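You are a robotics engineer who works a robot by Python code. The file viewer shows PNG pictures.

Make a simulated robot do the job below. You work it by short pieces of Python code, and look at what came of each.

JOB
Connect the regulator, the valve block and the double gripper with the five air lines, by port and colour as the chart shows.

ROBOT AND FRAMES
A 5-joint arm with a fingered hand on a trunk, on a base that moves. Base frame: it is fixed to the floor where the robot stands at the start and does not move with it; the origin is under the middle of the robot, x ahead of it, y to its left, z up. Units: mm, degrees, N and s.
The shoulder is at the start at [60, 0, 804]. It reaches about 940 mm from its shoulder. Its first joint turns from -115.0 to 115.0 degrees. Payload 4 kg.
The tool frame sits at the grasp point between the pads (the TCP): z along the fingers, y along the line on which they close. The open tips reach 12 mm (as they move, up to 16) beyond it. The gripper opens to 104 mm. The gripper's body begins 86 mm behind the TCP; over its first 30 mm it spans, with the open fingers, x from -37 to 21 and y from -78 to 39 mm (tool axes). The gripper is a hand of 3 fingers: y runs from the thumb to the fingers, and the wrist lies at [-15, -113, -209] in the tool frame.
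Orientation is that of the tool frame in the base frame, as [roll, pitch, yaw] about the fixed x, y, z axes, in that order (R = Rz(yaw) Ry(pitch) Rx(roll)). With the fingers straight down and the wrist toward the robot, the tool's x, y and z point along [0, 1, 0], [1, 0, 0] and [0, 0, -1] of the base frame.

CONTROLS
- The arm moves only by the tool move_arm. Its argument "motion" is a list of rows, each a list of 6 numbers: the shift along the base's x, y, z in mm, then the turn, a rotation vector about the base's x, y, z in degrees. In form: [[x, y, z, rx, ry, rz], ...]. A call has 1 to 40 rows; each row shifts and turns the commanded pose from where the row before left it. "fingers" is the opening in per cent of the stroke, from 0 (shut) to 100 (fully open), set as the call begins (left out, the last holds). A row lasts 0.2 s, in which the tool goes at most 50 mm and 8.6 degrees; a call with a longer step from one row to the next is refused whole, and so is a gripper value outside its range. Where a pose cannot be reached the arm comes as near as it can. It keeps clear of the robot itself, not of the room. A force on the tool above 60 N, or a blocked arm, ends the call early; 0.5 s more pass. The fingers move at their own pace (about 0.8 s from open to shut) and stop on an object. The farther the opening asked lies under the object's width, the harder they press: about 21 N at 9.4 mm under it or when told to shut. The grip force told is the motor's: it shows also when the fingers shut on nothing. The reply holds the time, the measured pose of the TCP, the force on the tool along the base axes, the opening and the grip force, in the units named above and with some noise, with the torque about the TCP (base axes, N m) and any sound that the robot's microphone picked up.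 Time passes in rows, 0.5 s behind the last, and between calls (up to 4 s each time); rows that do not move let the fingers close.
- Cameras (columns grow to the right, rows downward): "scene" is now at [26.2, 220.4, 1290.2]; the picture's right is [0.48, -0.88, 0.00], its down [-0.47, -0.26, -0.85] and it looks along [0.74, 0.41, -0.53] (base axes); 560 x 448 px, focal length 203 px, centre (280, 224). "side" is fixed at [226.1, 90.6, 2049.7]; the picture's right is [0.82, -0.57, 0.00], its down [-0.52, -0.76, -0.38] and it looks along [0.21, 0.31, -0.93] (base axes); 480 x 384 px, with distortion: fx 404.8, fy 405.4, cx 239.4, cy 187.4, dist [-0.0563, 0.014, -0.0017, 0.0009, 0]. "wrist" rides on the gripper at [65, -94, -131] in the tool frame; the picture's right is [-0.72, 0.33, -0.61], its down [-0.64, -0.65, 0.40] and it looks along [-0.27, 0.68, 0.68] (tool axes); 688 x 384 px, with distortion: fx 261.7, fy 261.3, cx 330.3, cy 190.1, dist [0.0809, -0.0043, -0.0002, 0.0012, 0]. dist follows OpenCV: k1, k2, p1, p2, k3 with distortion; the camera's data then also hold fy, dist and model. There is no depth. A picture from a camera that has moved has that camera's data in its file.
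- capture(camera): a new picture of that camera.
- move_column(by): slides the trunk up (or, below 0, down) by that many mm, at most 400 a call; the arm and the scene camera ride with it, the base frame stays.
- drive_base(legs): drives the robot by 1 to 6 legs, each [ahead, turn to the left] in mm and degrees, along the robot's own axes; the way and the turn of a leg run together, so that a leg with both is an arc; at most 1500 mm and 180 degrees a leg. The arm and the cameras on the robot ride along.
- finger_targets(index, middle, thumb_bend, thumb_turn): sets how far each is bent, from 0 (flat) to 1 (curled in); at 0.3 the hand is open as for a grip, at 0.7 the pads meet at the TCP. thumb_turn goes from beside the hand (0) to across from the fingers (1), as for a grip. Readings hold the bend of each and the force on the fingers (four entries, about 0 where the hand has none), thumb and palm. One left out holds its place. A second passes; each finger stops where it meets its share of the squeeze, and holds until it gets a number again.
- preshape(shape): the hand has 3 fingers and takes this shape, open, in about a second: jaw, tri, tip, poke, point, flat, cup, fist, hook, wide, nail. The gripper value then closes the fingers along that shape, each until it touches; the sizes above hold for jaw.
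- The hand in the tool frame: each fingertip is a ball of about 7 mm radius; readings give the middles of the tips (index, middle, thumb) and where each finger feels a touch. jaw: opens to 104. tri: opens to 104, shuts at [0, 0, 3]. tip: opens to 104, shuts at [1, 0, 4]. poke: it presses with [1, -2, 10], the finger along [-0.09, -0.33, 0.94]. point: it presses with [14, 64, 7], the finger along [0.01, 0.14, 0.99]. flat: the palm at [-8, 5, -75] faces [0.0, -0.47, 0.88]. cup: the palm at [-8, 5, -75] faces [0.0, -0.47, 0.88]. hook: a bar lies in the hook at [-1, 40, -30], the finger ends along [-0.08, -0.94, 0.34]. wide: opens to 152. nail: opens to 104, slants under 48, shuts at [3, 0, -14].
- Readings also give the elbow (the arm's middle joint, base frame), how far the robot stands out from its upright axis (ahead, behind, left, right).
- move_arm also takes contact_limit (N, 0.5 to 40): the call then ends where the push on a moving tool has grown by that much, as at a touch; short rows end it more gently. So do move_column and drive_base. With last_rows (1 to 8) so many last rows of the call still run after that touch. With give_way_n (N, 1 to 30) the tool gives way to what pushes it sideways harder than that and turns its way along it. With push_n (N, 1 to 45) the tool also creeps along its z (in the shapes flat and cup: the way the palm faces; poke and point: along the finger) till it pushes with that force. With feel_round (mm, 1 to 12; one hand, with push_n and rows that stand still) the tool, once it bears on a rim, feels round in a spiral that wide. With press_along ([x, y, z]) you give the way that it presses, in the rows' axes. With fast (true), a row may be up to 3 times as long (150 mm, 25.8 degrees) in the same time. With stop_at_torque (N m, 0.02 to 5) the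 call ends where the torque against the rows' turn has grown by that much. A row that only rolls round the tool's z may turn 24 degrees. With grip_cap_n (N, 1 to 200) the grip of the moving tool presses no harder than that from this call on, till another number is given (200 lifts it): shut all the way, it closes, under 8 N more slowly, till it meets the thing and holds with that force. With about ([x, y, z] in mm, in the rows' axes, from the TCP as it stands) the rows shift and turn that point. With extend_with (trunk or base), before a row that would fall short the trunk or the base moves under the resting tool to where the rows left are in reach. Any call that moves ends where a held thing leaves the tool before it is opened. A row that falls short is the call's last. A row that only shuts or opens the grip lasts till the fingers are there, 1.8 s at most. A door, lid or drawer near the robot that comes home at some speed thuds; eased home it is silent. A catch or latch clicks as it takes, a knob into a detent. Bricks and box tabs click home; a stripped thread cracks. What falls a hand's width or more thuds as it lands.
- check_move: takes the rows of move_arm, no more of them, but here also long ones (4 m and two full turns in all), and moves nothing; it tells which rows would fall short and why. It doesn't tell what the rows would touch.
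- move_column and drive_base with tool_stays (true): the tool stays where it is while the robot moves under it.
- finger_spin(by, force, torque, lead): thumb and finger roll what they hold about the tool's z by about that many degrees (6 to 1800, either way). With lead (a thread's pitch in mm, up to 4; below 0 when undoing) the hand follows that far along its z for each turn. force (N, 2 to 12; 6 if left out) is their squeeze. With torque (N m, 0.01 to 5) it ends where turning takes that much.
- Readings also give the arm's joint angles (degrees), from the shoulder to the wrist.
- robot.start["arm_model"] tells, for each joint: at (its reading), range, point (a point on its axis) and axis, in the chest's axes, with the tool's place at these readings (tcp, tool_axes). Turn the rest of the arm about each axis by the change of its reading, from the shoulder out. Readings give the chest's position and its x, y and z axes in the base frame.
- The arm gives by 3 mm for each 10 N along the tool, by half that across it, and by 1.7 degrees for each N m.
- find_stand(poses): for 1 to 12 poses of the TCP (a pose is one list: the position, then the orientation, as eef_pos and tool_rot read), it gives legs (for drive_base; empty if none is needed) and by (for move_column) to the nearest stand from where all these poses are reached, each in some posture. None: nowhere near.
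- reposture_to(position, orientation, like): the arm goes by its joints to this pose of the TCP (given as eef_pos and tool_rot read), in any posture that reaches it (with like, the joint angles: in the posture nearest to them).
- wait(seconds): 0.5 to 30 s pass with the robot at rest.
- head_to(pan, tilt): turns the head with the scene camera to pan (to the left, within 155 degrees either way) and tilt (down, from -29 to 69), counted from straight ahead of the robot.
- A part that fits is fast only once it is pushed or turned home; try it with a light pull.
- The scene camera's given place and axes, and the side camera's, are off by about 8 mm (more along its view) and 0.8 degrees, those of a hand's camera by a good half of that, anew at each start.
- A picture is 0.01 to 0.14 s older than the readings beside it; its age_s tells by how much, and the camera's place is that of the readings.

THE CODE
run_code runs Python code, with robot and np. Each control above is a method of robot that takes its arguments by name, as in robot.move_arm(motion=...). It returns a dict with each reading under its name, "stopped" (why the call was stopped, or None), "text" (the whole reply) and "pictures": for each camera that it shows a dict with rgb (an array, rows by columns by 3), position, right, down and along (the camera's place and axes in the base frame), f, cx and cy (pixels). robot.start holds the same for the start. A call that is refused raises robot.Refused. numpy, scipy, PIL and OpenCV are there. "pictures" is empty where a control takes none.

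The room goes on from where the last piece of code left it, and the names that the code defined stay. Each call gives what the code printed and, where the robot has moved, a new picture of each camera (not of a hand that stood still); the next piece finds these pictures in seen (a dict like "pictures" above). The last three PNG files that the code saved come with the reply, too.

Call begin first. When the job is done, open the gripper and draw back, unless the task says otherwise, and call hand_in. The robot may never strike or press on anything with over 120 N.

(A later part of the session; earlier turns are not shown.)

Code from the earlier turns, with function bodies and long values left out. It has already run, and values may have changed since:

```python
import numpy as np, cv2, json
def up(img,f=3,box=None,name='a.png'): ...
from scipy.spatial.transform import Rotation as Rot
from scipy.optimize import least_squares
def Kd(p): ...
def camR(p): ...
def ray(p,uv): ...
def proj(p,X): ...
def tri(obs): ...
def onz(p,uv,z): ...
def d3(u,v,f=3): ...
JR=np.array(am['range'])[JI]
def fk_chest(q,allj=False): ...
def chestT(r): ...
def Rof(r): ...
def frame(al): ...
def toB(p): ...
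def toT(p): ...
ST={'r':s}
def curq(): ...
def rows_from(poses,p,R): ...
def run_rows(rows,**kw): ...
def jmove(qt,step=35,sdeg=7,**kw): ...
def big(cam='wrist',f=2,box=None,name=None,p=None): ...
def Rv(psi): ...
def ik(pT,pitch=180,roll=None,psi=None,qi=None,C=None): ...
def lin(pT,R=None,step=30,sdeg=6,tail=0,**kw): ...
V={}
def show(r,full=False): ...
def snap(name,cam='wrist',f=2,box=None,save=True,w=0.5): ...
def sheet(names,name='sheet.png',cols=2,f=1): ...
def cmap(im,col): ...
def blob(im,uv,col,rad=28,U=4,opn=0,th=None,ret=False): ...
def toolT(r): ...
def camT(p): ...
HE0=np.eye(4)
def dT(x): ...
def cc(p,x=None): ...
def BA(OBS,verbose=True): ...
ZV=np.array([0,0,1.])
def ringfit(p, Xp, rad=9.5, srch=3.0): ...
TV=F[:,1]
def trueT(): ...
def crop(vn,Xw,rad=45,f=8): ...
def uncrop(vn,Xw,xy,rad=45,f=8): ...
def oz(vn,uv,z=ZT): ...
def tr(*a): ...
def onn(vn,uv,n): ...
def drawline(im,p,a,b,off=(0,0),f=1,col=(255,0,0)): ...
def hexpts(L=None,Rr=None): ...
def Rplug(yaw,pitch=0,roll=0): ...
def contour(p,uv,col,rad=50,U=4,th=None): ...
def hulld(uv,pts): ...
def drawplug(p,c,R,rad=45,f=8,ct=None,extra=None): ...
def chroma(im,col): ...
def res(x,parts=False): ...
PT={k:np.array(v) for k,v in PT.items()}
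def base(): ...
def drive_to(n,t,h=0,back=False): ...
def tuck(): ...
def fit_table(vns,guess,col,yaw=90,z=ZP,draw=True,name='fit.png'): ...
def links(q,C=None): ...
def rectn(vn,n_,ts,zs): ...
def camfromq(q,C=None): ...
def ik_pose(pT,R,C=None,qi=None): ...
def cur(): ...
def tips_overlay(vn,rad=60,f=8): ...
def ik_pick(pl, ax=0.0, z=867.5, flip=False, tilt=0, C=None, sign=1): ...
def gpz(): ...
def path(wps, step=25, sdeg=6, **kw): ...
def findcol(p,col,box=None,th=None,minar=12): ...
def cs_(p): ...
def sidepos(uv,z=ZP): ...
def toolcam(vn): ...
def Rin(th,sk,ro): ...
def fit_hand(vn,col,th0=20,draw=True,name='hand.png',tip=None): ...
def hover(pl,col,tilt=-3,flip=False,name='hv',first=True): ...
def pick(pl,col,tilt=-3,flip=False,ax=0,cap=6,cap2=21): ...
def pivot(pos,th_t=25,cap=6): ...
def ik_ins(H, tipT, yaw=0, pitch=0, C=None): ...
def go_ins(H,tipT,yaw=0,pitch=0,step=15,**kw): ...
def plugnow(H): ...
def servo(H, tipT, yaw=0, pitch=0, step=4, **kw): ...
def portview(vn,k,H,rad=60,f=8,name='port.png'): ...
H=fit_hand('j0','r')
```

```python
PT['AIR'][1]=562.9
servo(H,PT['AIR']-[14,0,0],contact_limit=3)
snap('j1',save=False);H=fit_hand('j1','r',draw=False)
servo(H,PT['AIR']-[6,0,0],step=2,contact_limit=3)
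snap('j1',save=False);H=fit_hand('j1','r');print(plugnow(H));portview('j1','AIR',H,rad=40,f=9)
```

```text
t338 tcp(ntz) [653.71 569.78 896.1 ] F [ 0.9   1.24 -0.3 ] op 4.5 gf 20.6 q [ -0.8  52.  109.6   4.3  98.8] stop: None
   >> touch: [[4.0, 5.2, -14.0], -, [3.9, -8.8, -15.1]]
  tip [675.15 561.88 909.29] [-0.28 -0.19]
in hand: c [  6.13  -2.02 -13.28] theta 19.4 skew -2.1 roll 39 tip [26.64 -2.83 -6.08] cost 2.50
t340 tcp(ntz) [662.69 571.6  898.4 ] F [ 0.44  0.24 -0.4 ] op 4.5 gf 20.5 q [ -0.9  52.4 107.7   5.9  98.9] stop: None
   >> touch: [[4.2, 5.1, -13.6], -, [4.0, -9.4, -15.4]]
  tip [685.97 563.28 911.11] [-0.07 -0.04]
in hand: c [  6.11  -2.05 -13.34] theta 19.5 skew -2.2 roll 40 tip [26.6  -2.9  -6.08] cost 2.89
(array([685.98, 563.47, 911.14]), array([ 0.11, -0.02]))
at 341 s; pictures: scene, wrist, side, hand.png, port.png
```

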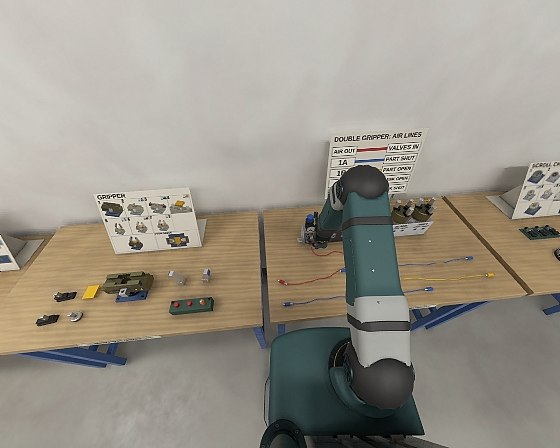

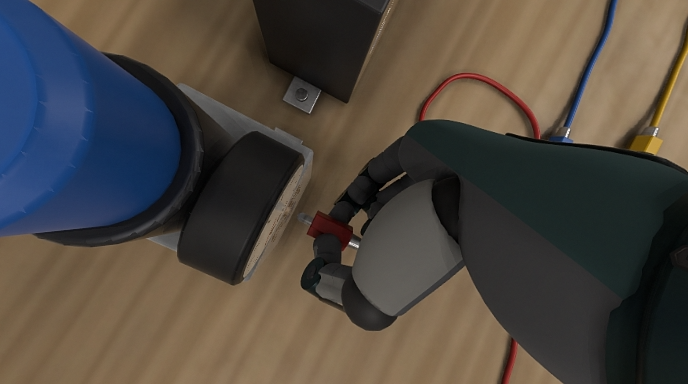

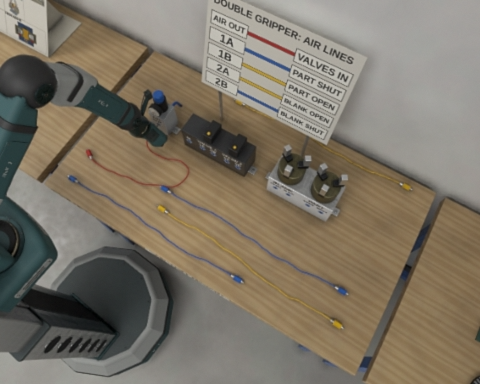

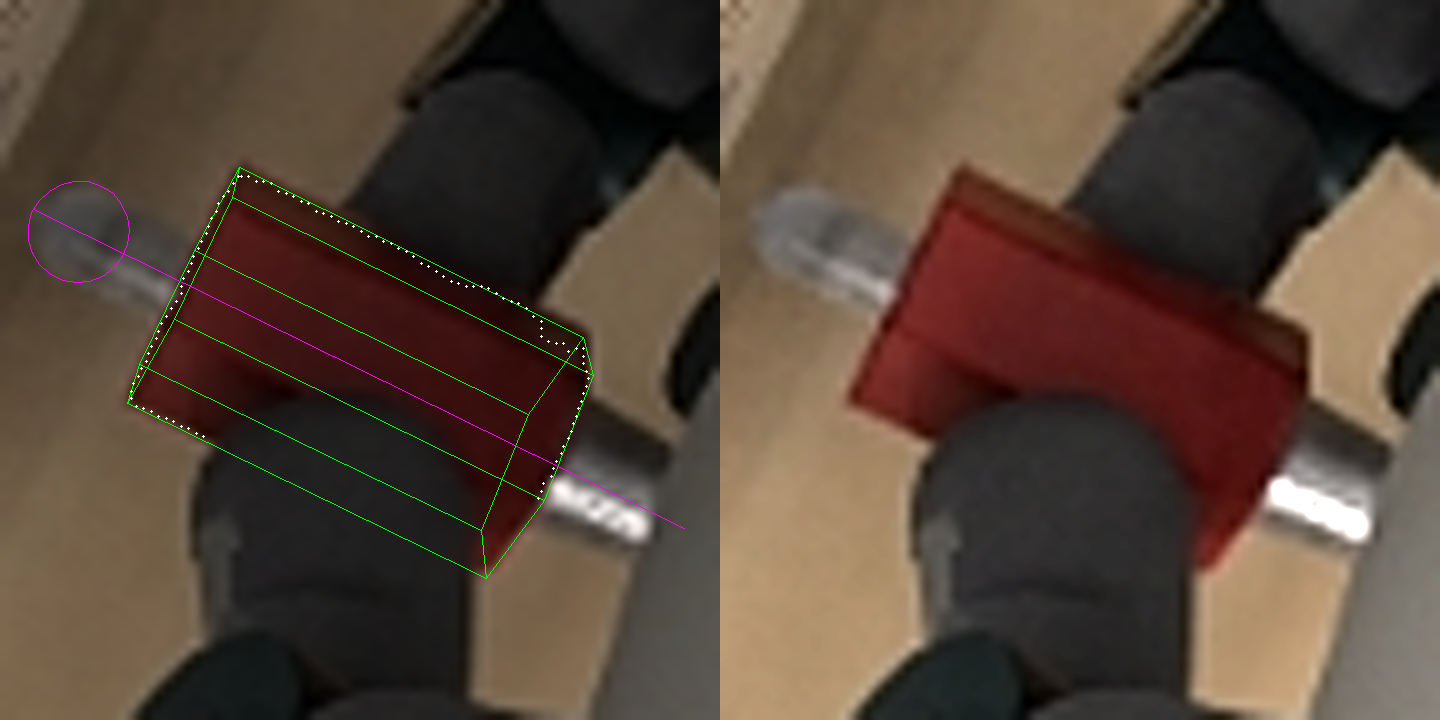

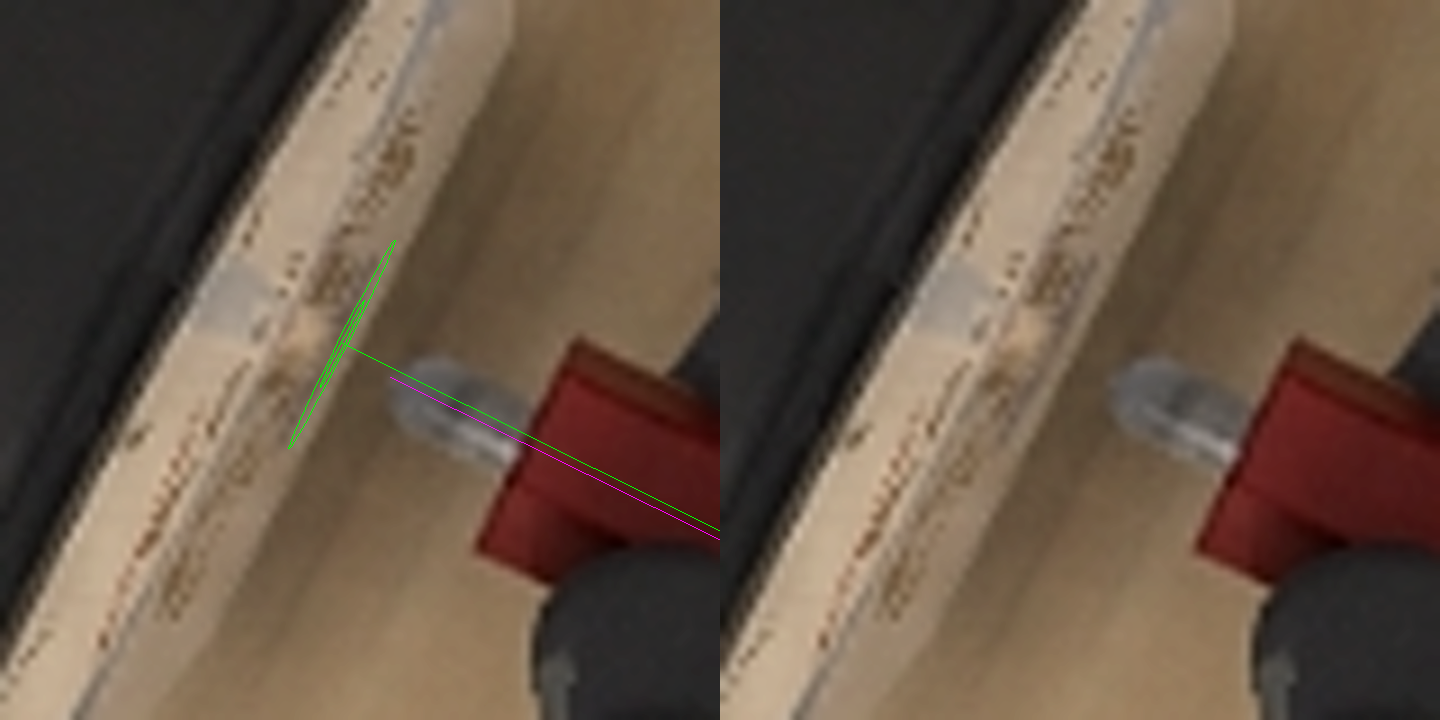

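```python
def rel(d,n=1,**kw):
    r=show(robot.move_arm(motion=[list(map(float,np.r_[toB(d)/n,0,0,0]))]*n,**kw));print('  tip',*plugnow(H),'tq',toT(r['ft_torque']));return r
servo(H,PT['AIR']-[3.5,0,0],step=2)
r=rel([10,0,0],12,contact_limit=4)
snap('j2',save=False,w=0);H2=fit_hand('j2','r');print(plugnow(H2));portview('j2','AIR',H2,rad=40,f=9)
```

```text
t341 tcp(ntz) [662.73 571.69 898.4 ] F [ 0.35  0.28 -0.2 ] op 4.5 gf 21.2 q [ -0.9  52.4 107.8   5.8  98.9] stop: None
   >> touch: [[4.8, 4.8, -14.0], -, [3.7, -8.7, -14.5]]
  tip [685.98 563.47 911.14] [ 0.11 -0.02]
t344 tcp(ntz) [671.07 571.16 897.1 ] F [-0.53 -0.2  -0.3 ] op 4.5 gf 21.0 q [ -1.   53.1 106.1   6.8  99. ] stop: stopped in row 12: the force on the tool changed by as much as was asked; the commanded pose now lies on the row's line, as far along as the tool got
   >> touch: [[3.5, 4.6, -13.9], -, [3.2, -9.4, -14.6]]
   >> stopped in row 12: the force on the tool changed by as much as was asked; the commanded pose now lies on the row's line, as far along as the tool got
  tip [692.43 563.42 909.76] [0.02 0.03] tq [ 0.04 -0.01 -0.02]
in hand: c [  5.73  -2.05 -13.37] theta 20.6 skew -2.2 roll 39 tip [26.07 -2.9  -5.71] cost 2.79
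(array([692.06, 563.76, 909.35]), array([0.72, 0.94]))
at 344 s; pictures: scene, wrist, side, hand.png, port.png
```

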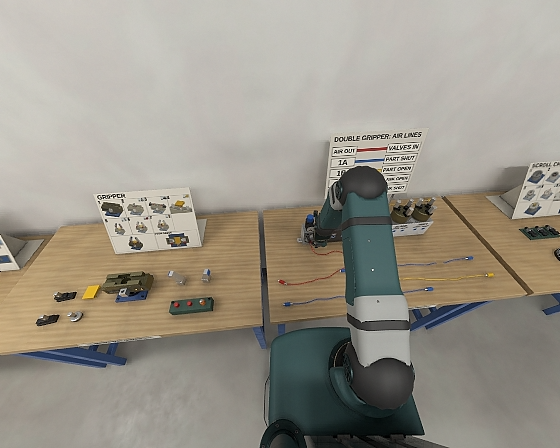

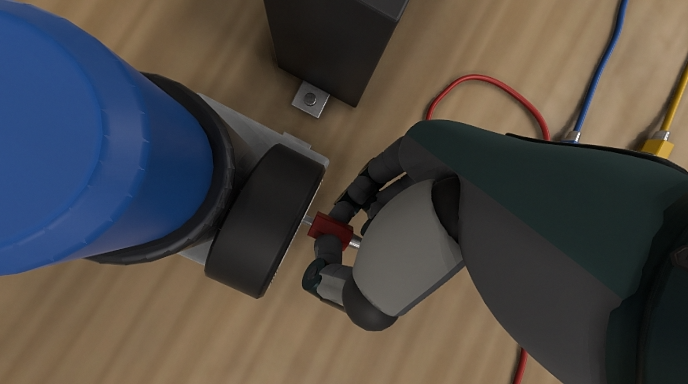

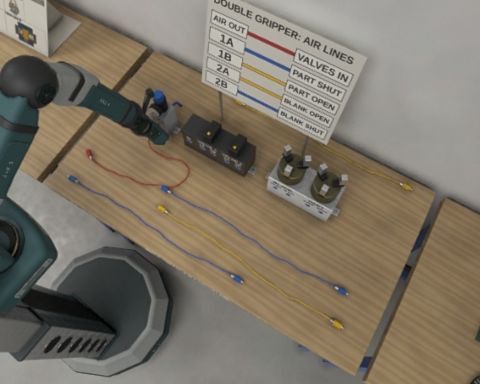

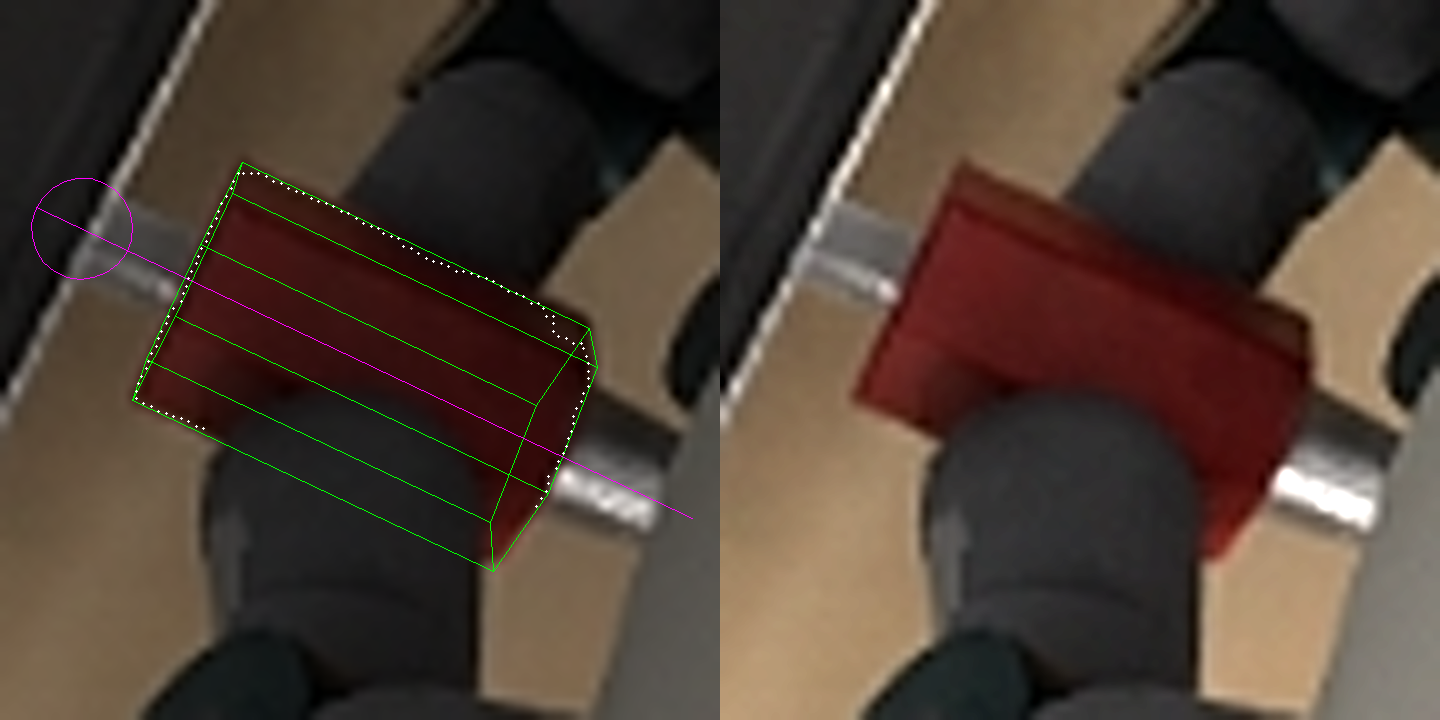

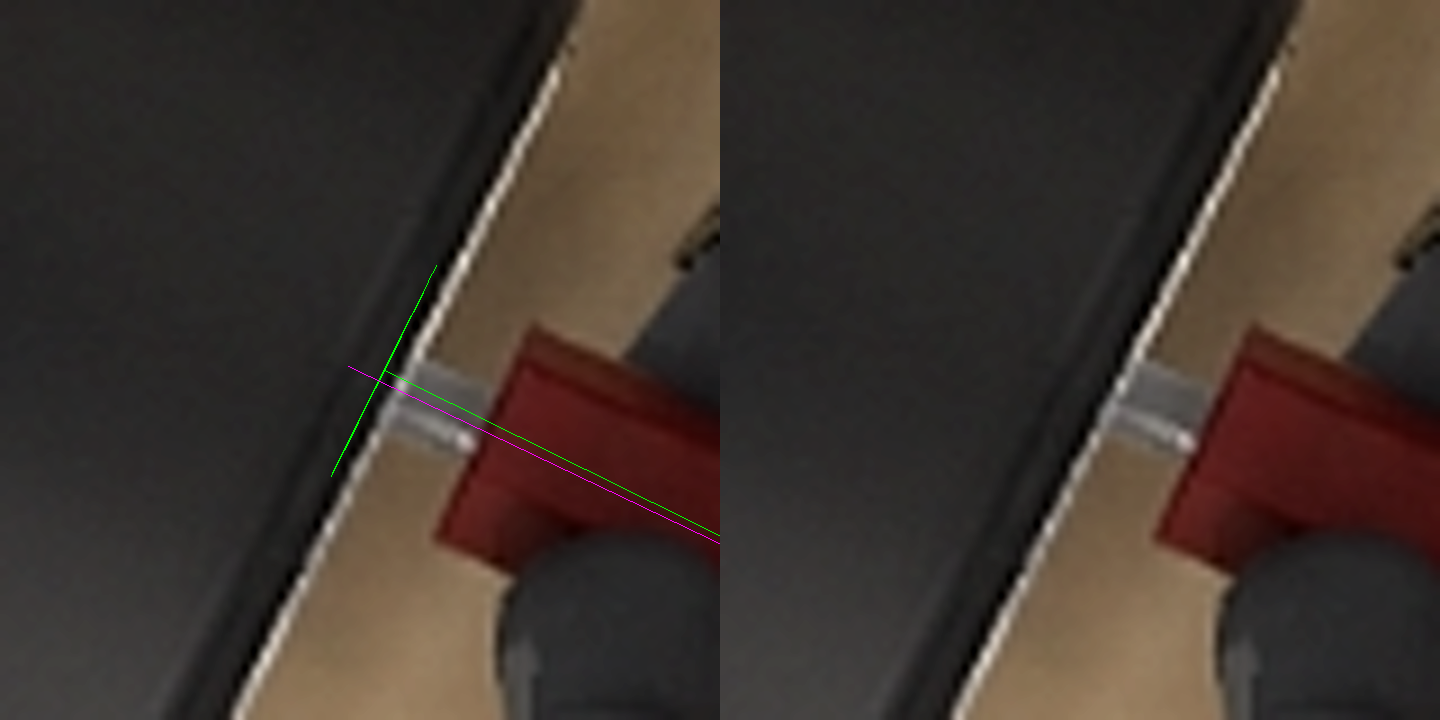

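```python
r=rel([8,0,0],12,contact_limit=12)
snap('j3',save=False,w=0);H2=fit_hand('j3','r');print(plugnow(H2));print(r['text'])
```

```text
t346 tcp(ntz) [673.52 570.26 896.8 ] F [-9.66 -1.4  -1.  ] op 4.6 gf 20.8 q [ -1.   53.6 105.    7.5  99.2] stop: None
   >> touch: [[3.1, 5.4, -14.2], -, [2.1, -8.3, -15.2]]
  tip [696.47 562.39 909.56] [-0.09  0.05] tq [ 0.03 -0.09 -0.12]
in hand: c [  2.55  -1.28 -14.42] theta 26.5 skew -0.8 roll 40 tip [22.03 -1.6  -4.73] cost 7.00
(array([692.56, 563.22, 906.66]), array([3.11, 6.38]))
clock: 346.5
eef_pos: [374.3, 799.2, 896.8]
tool_rot: [-140.7, -13.7, 10.7]
contact_force: [-8.2, -5.3, -1.0]
ft_torque: [0.07, -0.07, -0.12]
opening: 4.6
gripper_force: 20.8
shape: nail
bend: [0.75, 1.0, 0.5, 1.0]
finger forces: [20.7, 0.1, 0.0, 0.1, 19.4, 0.0]
fingertips: [[4.2, 8.2, -14.0], [-8.7, -2.4, -57.9], [1.2, -11.7, -16.3]]
touch: [[3.1, 5.4, -14.2], -, [2.1, -8.3, -15.2]]
joint angles: [-1.0, 53.6, 0.0, 105.0, 0.0, 7.5, 99.2]
elbow: [164.3, 687.7, 1436.3]
joints allow a turn about the tool's z of: [0.0, -20.0]
trunk travel left (down, up): [-778.0, 212.0]
robot x, y, heading: [-172.4, 563.4, 18.9]
stands out: [629.0, 286.0, 326.0, 326.0]
chest position: [-173.9, 564.5, 1265.5]
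chest axes: [[0.9449, 0.3274, 0.0008], [-0.3274, 0.9449, 0.0003], [-0.0007, -0.0005, 1.0]]
head pan, tilt: [0.0, 50.1]
at 346 s; pictures: scene, wrist, side, hand.png
```

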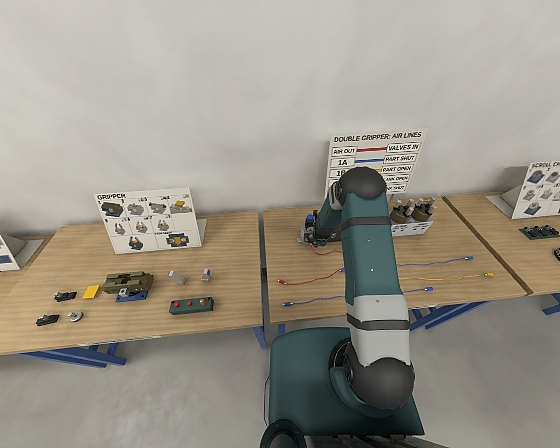

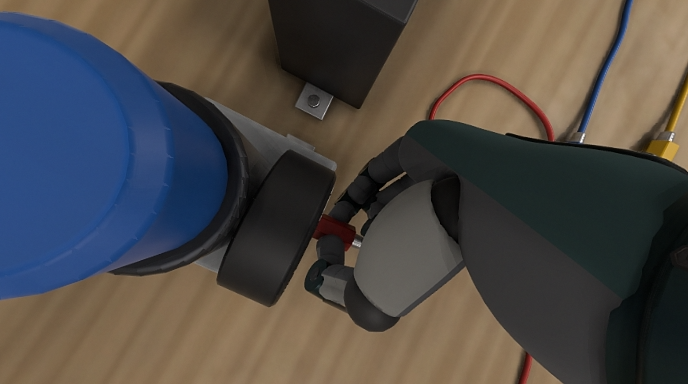

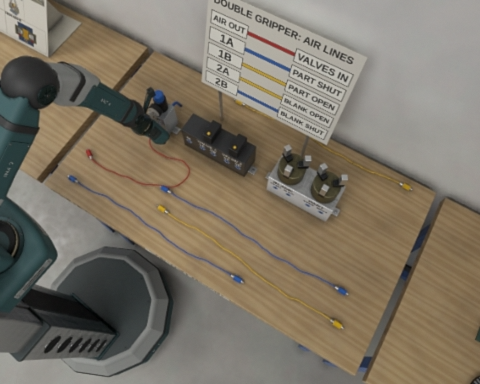

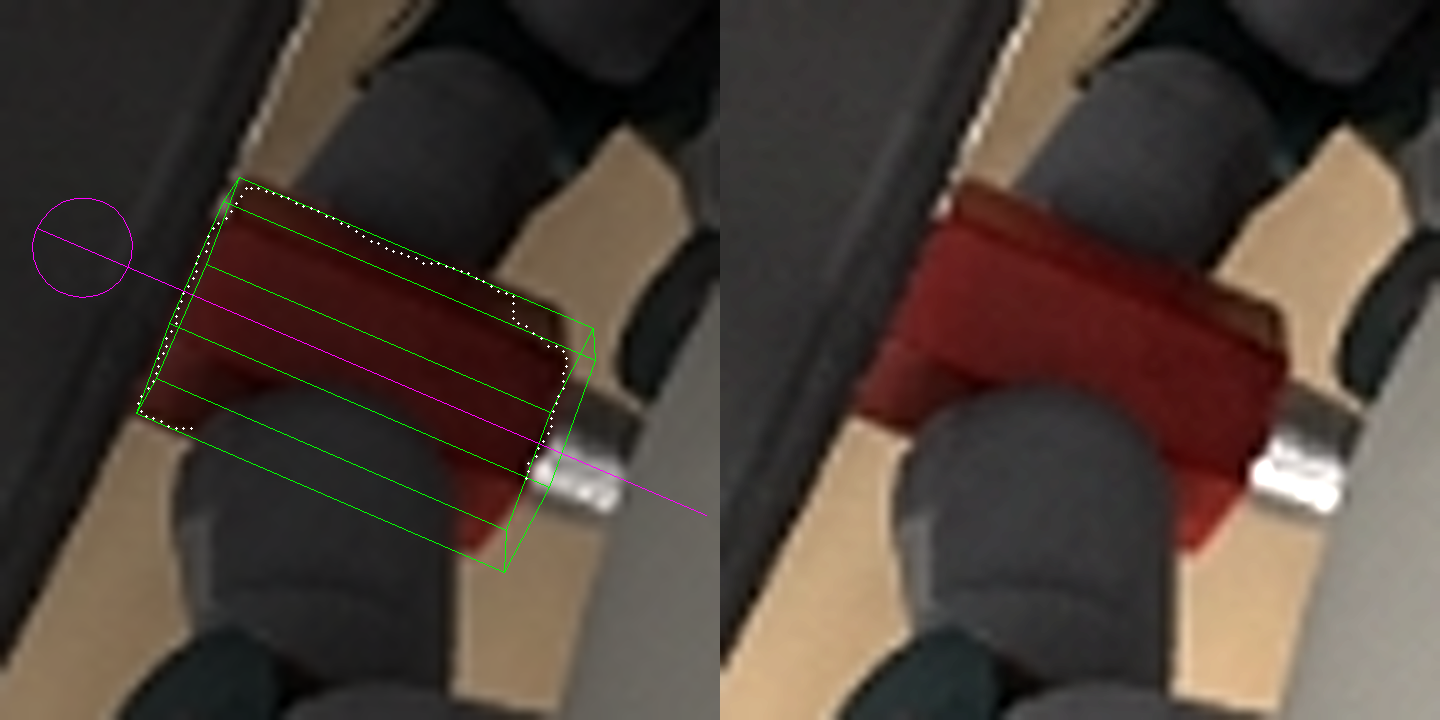

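```python
for i in range(3):
    r=rel([2,0,0],3,contact_limit=8);print(r['fingertips'])
    if 'click' in r['text'] or np.linalg.norm(r['contact_force'])>16: break
snap('j4',save=False,w=0);portview('j4','AIR',H,rad=45,f=8)
```

```text
t347 tcp(ntz) [674.84 570.75 895.9 ] F [-11.83  -2.05  -0.9 ] op 4.7 gf 21.1 q [ -1.1  53.8 104.6   7.8  99.3] stop: None
   >> touch: [[3.0, 5.2, -13.8], -, [1.8, -8.1, -15.5]]
  tip [696.42 562.09 907.87] [-0.14  0.29] tq [ 0.07 -0.15 -0.14]
[[4.2, 8.2, -14.0], [-8.7, -2.4, -57.9], [1.2, -11.7, -16.3]]
t348 tcp(ntz) [674.99 568.92 896.4 ] F [-12.97  -1.42  -0.1 ] op 4.7 gf 21.1 q [ -1.   53.9 104.4   7.9  99.2] stop: None
   >> touch: [[3.1, 5.0, -14.0], -, [0.0, -7.5, -15.1]]
  tip [697.94 561.37 908.27] [-0.04  0.13] tq [ 0.01 -0.16 -0.14]
[[4.2, 8.2, -14.0], [-8.7, -2.4, -57.9], [-0.6, -12.1, -15.2]]
t349 tcp(ntz) [679.17 569.87 896.1 ] F [-11.08  -0.42  -0.5 ] op 4.7 gf 21.1 q [ -1.1  54.1 103.8   8.2  99.3] stop: None
   >> touch: [[2.6, 4.9, -13.6], -, [0.6, -7.7, -15.1]]
   >> heard: snap
  tip [701.25 563.17 909.35] [-0.12  0.19] tq [ 0.01 -0.19 -0.13]
[[4.2, 8.2, -14.0], [-8.7, -2.4, -57.9], [1.0, -11.4, -16.2]]
at 349 s; pictures: scene, wrist, side, port.png
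```

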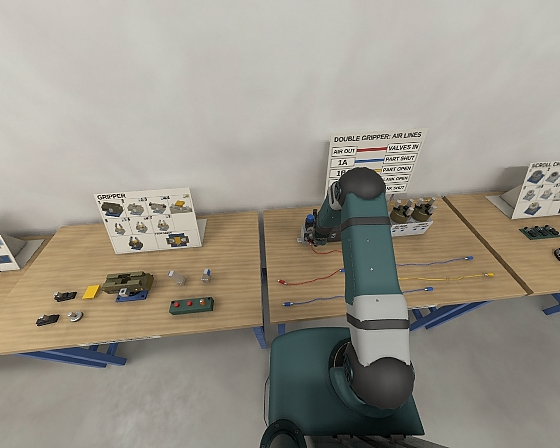

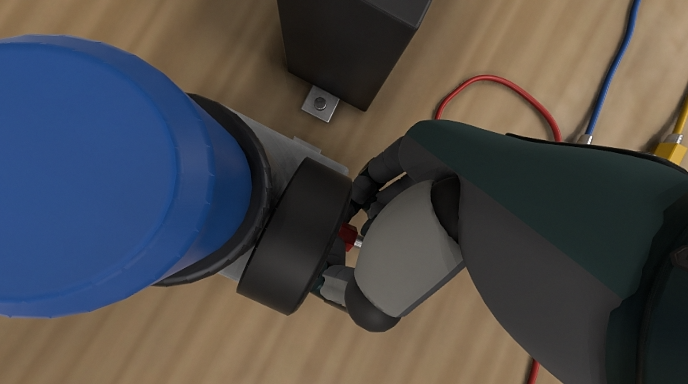

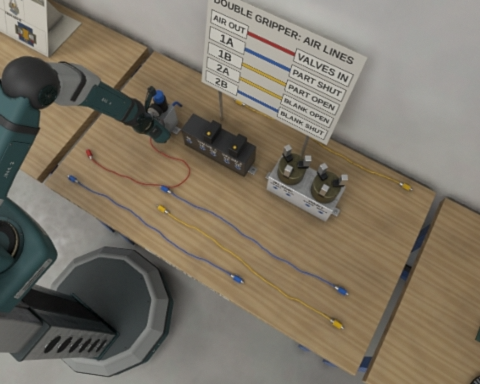

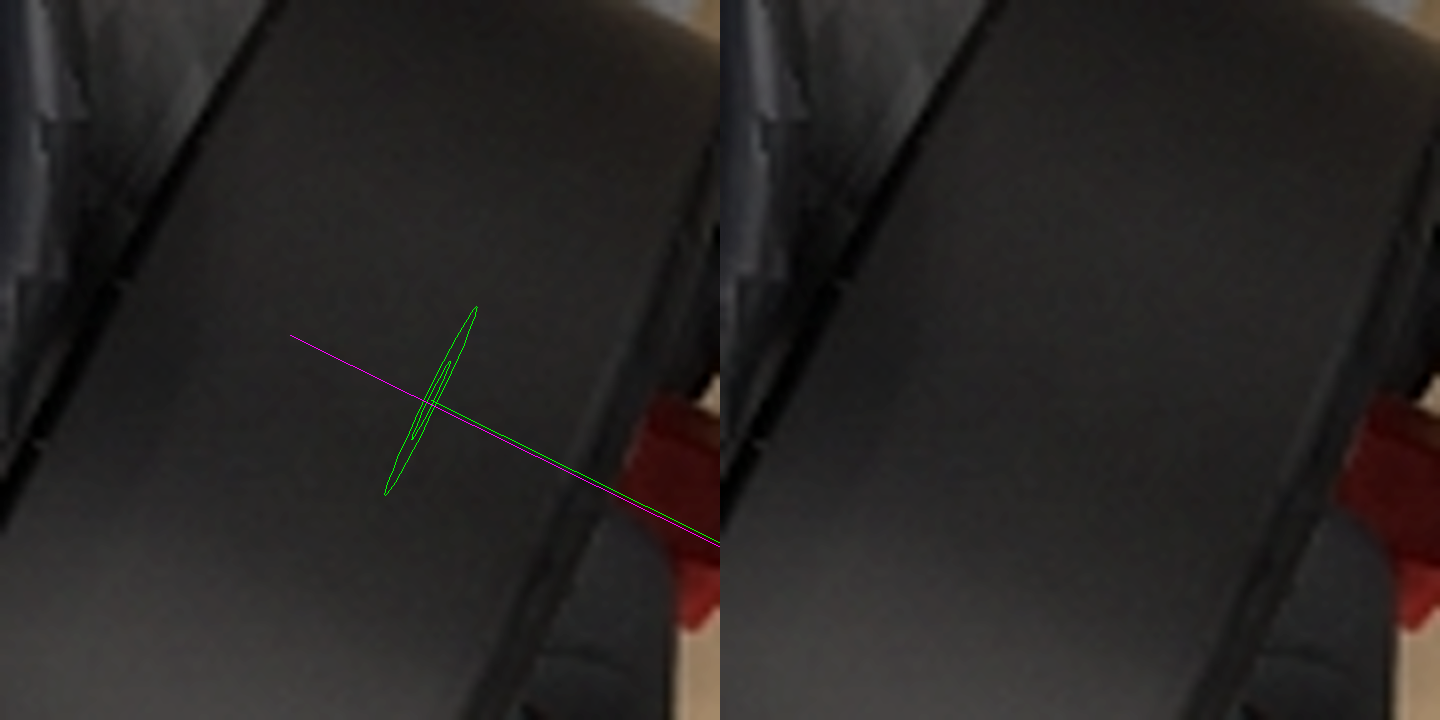

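```python
r=rel([1.6,0,0],3,contact_limit=6);print(r['fingertips'])
for i in range(8):
    r=rel([-1.5,0,0],2,);
    if toT(r['contact_force'])[0]>3.5: break
```

```text
t350 tcp(ntz) [679.18 569.64 896.2 ] F [-12.71   1.54  -1.2 ] op 4.7 gf 21.0 q [ -1.   54.2 103.6   8.4  99.2] stop: None
   >> touch: [[2.3, 5.1, -13.5], -, [1.9, -7.6, -15.0]]
  tip [701.23 563.04 909.45] [-0.04  0.22] tq [-0.   -0.17 -0.08]
[[4.2, 8.2, -14.0], [-8.7, -2.4, -57.9], [1.0, -11.4, -16.2]]
t351 tcp(ntz) [678.63 569.89 896.4 ] F [-10.19   1.05  -0.6 ] op 5.0 gf 20.8 q [ -1.1  54.  103.9   8.1  99.2] stop: None
   >> touch: [[3.6, 4.4, -14.2], -, [3.7, -7.9, -15.3]]
  tip [700.61 562.75 909.45] [0.12 0.23] tq [-0.01 -0.12 -0.06]
t352 tcp(ntz) [678.33 570.69 896.6 ] F [-8.98  0.82  0.9 ] op 4.6 gf 21.6 q [ -1.1  54.1 103.9   8.1  99.2] stop: None
   >> touch: [[2.0, 4.9, -12.9], -, [2.5, -8.4, -15.0]]
  tip [700.51 563.05 909.25] [0.14 0.2 ] tq [-0.04 -0.14 -0.05]
t352 tcp(ntz) [678.11 570.68 896.9 ] F [-6.76  1.56  0.2 ] op 4.7 gf 20.9 q [ -1.1  54.  104.1   8.   99.1] stop: None
   >> touch: [[4.9, 5.1, -14.3], -, [3.0, -8.4, -15.5]]
  tip [700.31 562.98 909.55] [0.16 0.19] tq [-0.03 -0.12 -0.05]
t353 tcp(ntz) [678.86 572.32 896.3 ] F [-2.43  1.89 -0.5 ] op 4.6 gf 21.0 q [ -1.1  53.8 104.3   7.8  99.1] stop: None
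   >> touch: [[4.3, 4.6, -13.1], -, [3.7, -9.3, -13.7]]
  tip [700.71 563.66 908.35] [0.13 0.11] tq [-0.01 -0.06 -0.01]
t354 tcp(ntz) [678.45 572.62 896.7 ] F [-0.54  0.03 -1.8 ] op 4.6 gf 21.1 q [ -1.1  53.7 104.6   7.7  99.1] stop: None
   >> touch: [[3.4, 4.5, -14.4], -, [4.6, -9.5, -14.3]]
  tip [700.35 563.96 908.65] [0.16 0.09] tq [ 0.   -0.01 -0.02]
t354 tcp(ntz) [676.98 571.09 898.2 ] F [-0.36 -0.06 -1.9 ] op 4.9 gf 21.0 q [ -1.2  53.6 104.7   7.6  99.1] stop: None
   >> touch: [[3.9, 4.6, -13.3], -, [3.4, -7.9, -13.8]]
  tip [700.5  563.52 909.85] [ 0.24 -0.04] tq [ 0.03 -0.03  0.01]
t355 tcp(ntz) [677.5  571.51 897.6 ] F [ 2.53 -0.72 -0.6 ] op 4.9 gf 21.2 q [ -1.2  53.5 104.9   7.4  99.2] stop: None
   >> touch: [[4.2, 5.4, -13.8], -, [4.5, -8.2, -15.8]]
  tip [699.47 564.26 910.66] [ 0.2  -0.12] tq [ 0.02 -0.03  0.05]
t355 tcp(ntz) [676.88 571.36 897.6 ] F [ 5.13  0.62 -0.6 ] op 4.7 gf 20.8 q [ -1.2  53.5 105.1   7.2  99.1] stop: None
   >> touch: [[4.3, 5.3, -13.6], -, [5.8, -9.0, -14.8]]
  tip [698.64 564.09 909.25] [ 0.32 -0.13] tq [0.03 0.05 0.03]
at 355 s; pictures: scene, wrist, side
```

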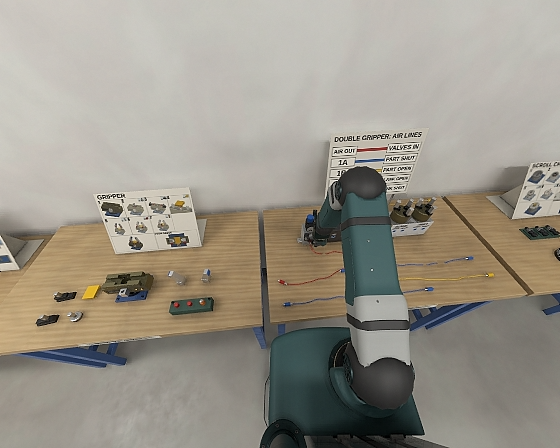

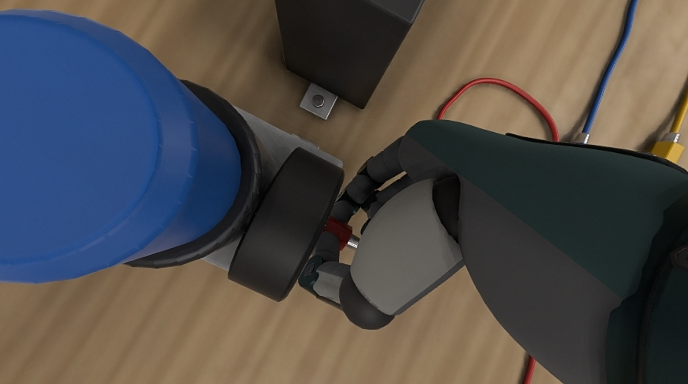

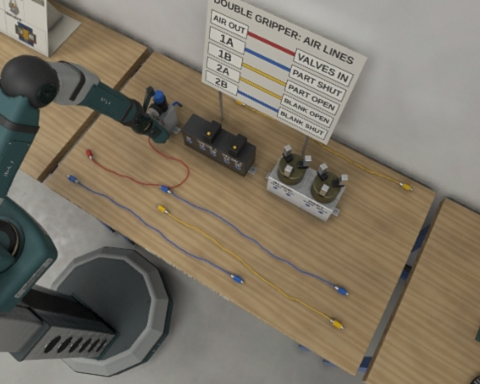

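```python
def release(op=24):
    r=show(robot.move_arm(motion=[[0]*6]*3,fingers=op))
    z=toT(cur()[1][:,2]);p=toT(cur()[0])
    lin(p-z*30+[-4,0,0],step=5,contact_limit=4)
    p=toT(cur()[0]);path([(p[0]-50,p[1],p[2]+40,None,None)],step=15)
r=rel([3,0,0],3)
release()
q=ik([600,560,960],pitch=160,psi=80);path([(600,540,960,160,20)])
snap('k0')
```

```text
t356 tcp(ntz) [676.58 570.94 897.3 ] F [ 2.48  2.05 -0.3 ] op 4.8 gf 20.8 q [ -1.1  53.6 104.8   7.5  98.9] stop: None
   >> touch: [[3.9, 5.8, -13.2], -, [5.2, -9.2, -13.6]]
  tip [697.54 563.39 908.03] [ 0.31 -0.04] tq [-0.03  0.    0.06]
t358 tcp(ntz) [675.83 569.31 897.1 ] F [ 0.72 -0.11  0.1 ] op 26.3 gf 0.2 q [ -1.   53.6 104.9   7.5  99. ] stop: None
   >> mean force: [0.38, 0.8, 0.35]
t360 tcp(ntz) [662.13 553.37 920.1 ] F [ 0.21 -0.98 -0.3 ] op 26.1 gf 0.1 q [  0.9  49.2 108.9   7.9  97.2] stop: None
t361 tcp(ntz) [610.68 555.85 960.9 ] F [ 0.27 -0.13  0.2 ] op 26.1 gf 0.1 q [  1.5  39.  121.5   5.4  97.2] stop: None
t365 tcp(ntz) [598.63 540.15 961.6 ] F [-0.43 -0.46 -0.1 ] op 26.1 gf 0.1 q [  2.6  38.7 119.1   2.5  19.9] stop: None
at 365 s; pictures: scene, wrist, side, k0.png
```

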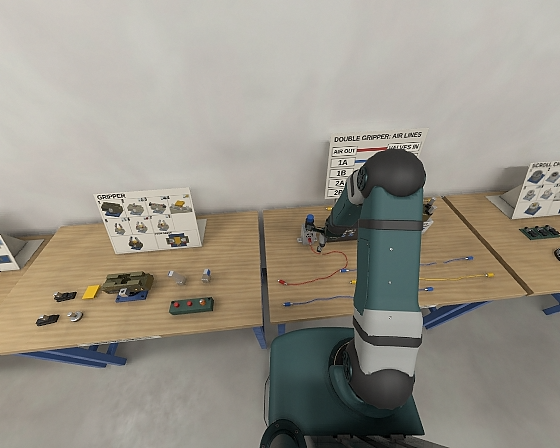

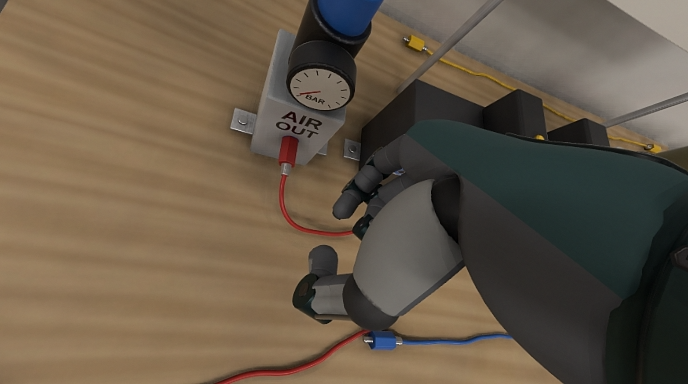

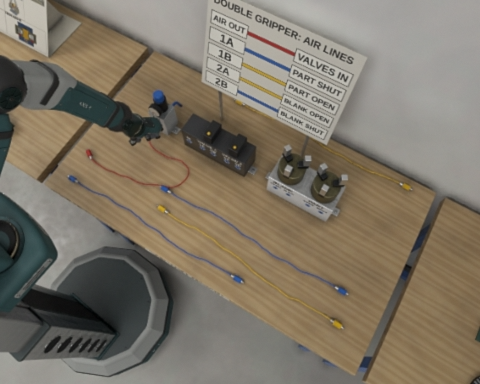

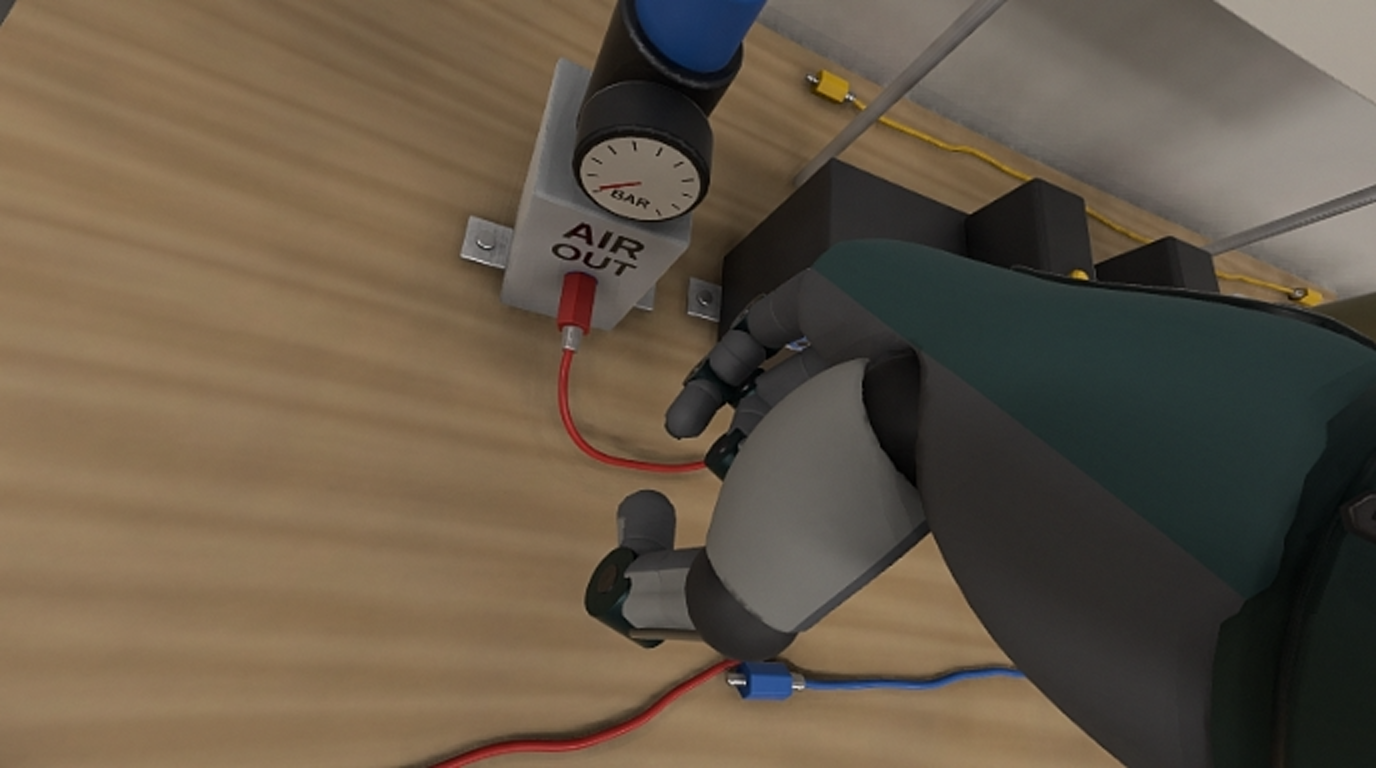

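```python
show(robot.move_column(by=-120))if 0 else None
path([(520,660,960,150,10)])
snap('k1');pl=fit_table(['k1'],sidepos((89.5,154)),'r',yaw=55)
print(ik_pick(pl,tilt=-3)[:3])
```

```text
t368 tcp(ntz) [519.28 662.38 962.9 ] F [ 0.02 -0.67 -0.6 ] op 26.1 gf 0.0 q [-14.7  33.3 139.7 -23.2  10.5] stop: None
plug [498.48 718.32  60.56] med res 0.56
(array([-21.82,  74.25, 134.56, -83.93,  63.55]), np.float64(47.39150475535927), array([0., 0., 0., 0., 0.]))
at 368 s; pictures: scene, wrist, side, k1.png, fit.png
```

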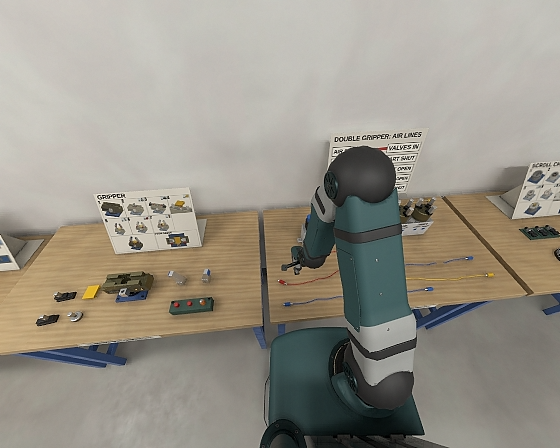

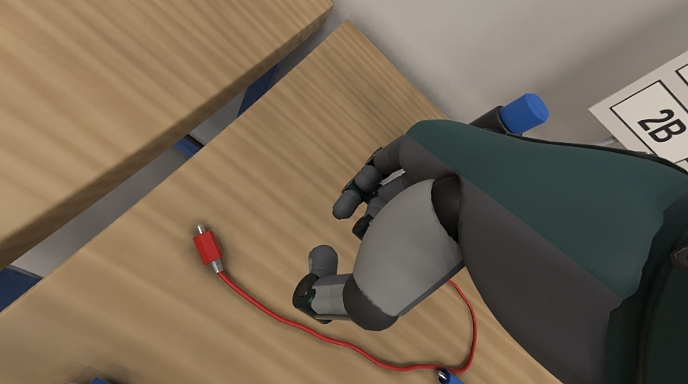

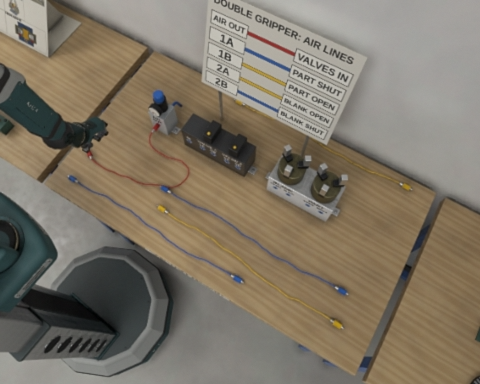

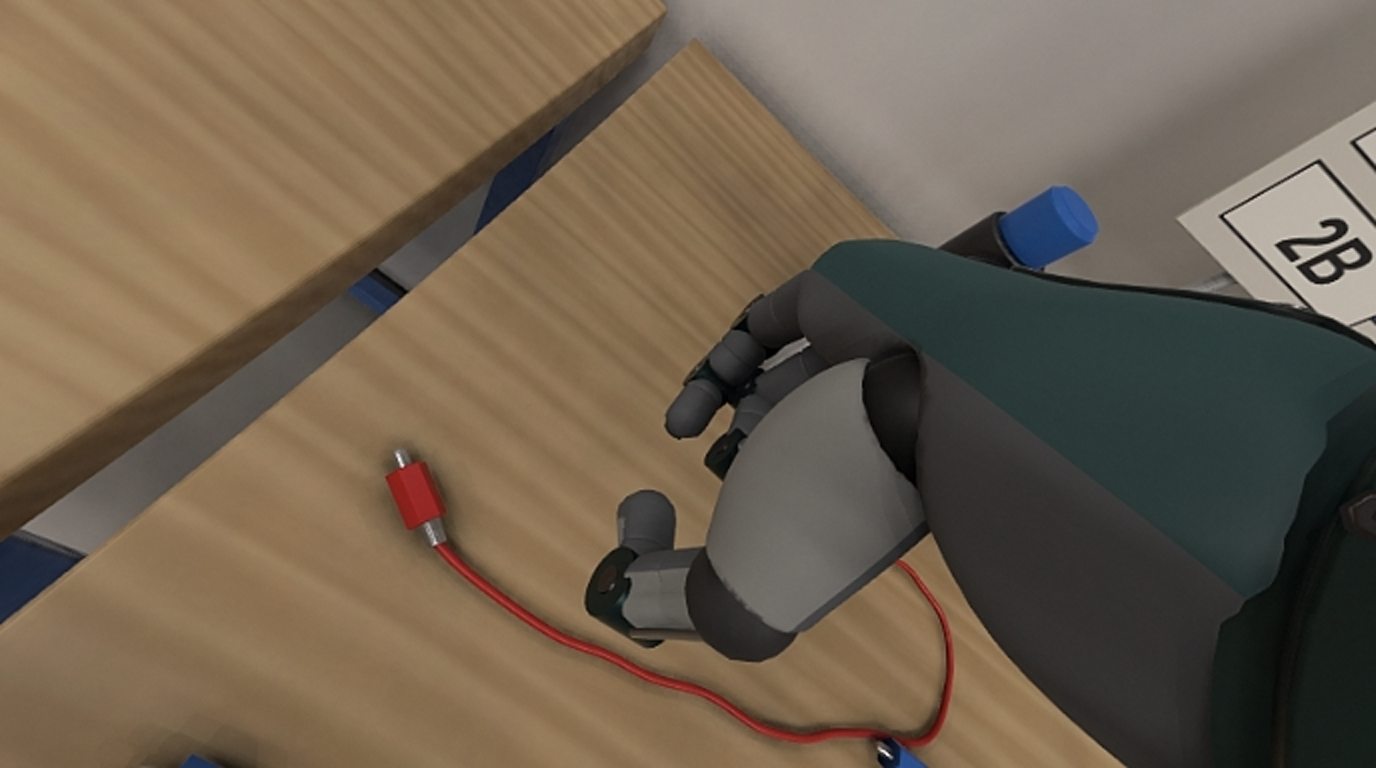

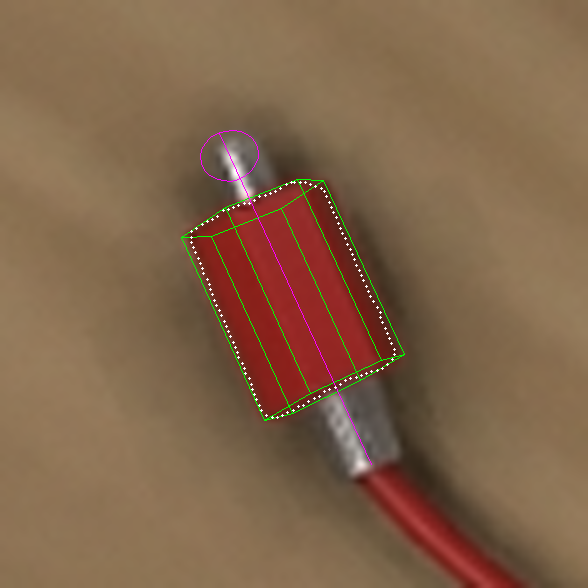

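```python
def nudge(pl,yaw_t,flip=False):
    a0=toT(Rplug(pl[2])[:,0])[:2];a1=toT(Rplug(yaw_t)[:,0])[:2];piv=pl[:2]-a0*22
    f0=piv+a0*29;f1=piv+a1*29;d=f1-f0;f2=f1+d/np.linalg.norm(d)*5.5
    ym=(pl[2]+yaw_t)/2+(yaw_t-pl[2])*.25
    q,th,e,T=ik_pick([*f0,ym],flip=flip);pp=toT(T[:3,3]);print('nudge theta',th,q)
    path([(*(pp+[0,0,30]),q[1]+q[2]+q[3],q[4])],step=15,fingers=28)
    g=gpz();p0=toT(cur()[0]);lin(p0+[f0[0]-g[0],f0[1]-g[1],871-g[2]],step=3,contact_limit=3)
    g=gpz();print(g);p0=toT(cur()[0]);lin(p0+[f2[0]-g[0],f2[1]-g[1],870.5-g[2]],step=2,contact_limit=3)
    p0=toT(cur()[0]);lin(p0+[*(-d/np.linalg.norm(d)*4),0],step=2)
    p0=toT(cur()[0]);lin(p0+[0,0,25],step=6)
    return np.r_[piv+a1*22,yaw_t]
pl=nudge(pl,83)
pl=hover(pl,'r',first=False);print(ik_pick(pl,tilt=-3)[:3])
```

```text
nudge theta 25.599515064614977 [-22.75  63.39 135.3  -62.62  38.52]
t370 tcp(ntz) [503.68 726.21 881.  ] F [ 0.59 -0.16 -0.5 ] op 29.5 gf 0.0 q [-22.5  57.9 138.6 -60.1  38.1] stop: None
t373 tcp(ntz) [502.45 728.31 857.3 ] F [0.03 0.54 0.1 ] op 29.5 gf 0.1 q [-22.8  62.5 135.6 -61.6  38.2] stop: None
[502.28 724.21 870.63]
t375 tcp(ntz) [492.62 729.19 856.8 ] F [-0.52 -0.42  1.4 ] op 29.6 gf 0.2 q [-23.5  62.9 136.9 -63.5  39. ] stop: stopped in row 8: the force on the tool changed by as much as was asked; the commanded pose now lies on the row's line, as far along as the tool got
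   >> touch: [-, [-12.6, 4.3, -24.3], -]
   >> stopped in row 8: the force on the tool changed by as much as was asked; the commanded pose now lies on the row's line, as far along as the tool got
t376 tcp(ntz) [495.72 728.76 857.3 ] F [-0.35 -0.28  3.8 ] op 29.6 gf 0.0 q [-23.3  62.8 136.5 -62.9  38.8] stop: None
   >> touch: [-, [-12.5, 1.8, -24.2], -]
t378 tcp(ntz) [495.96 729.53 882.1 ] F [-0.34  0.7   0.8 ] op 29.6 gf 0.1 q [-23.2  57.8 139.5 -61.   38.8] stop: None
plan q [-22.98  59.73 135.97 -53.77  31.17] theta 18.7 err 0.0
t380 tcp(ntz) [488.6  702.21 885.9 ] F [ 0.26  0.32 -0.3 ] op 29.6 gf 0.0 q [-19.8  53.7 141.1 -53.2  31.3] stop: None
plug [493.62 719.7   59.8 ] med res 0.35
(array([-22.24,  76.33, 134.23, -87.76,  65.95]), np.float64(50.2771584528881), array([ 0.,  0., -0.,  0.,  0.]))
at 380 s; pictures: scene, wrist, side, fit.png
```

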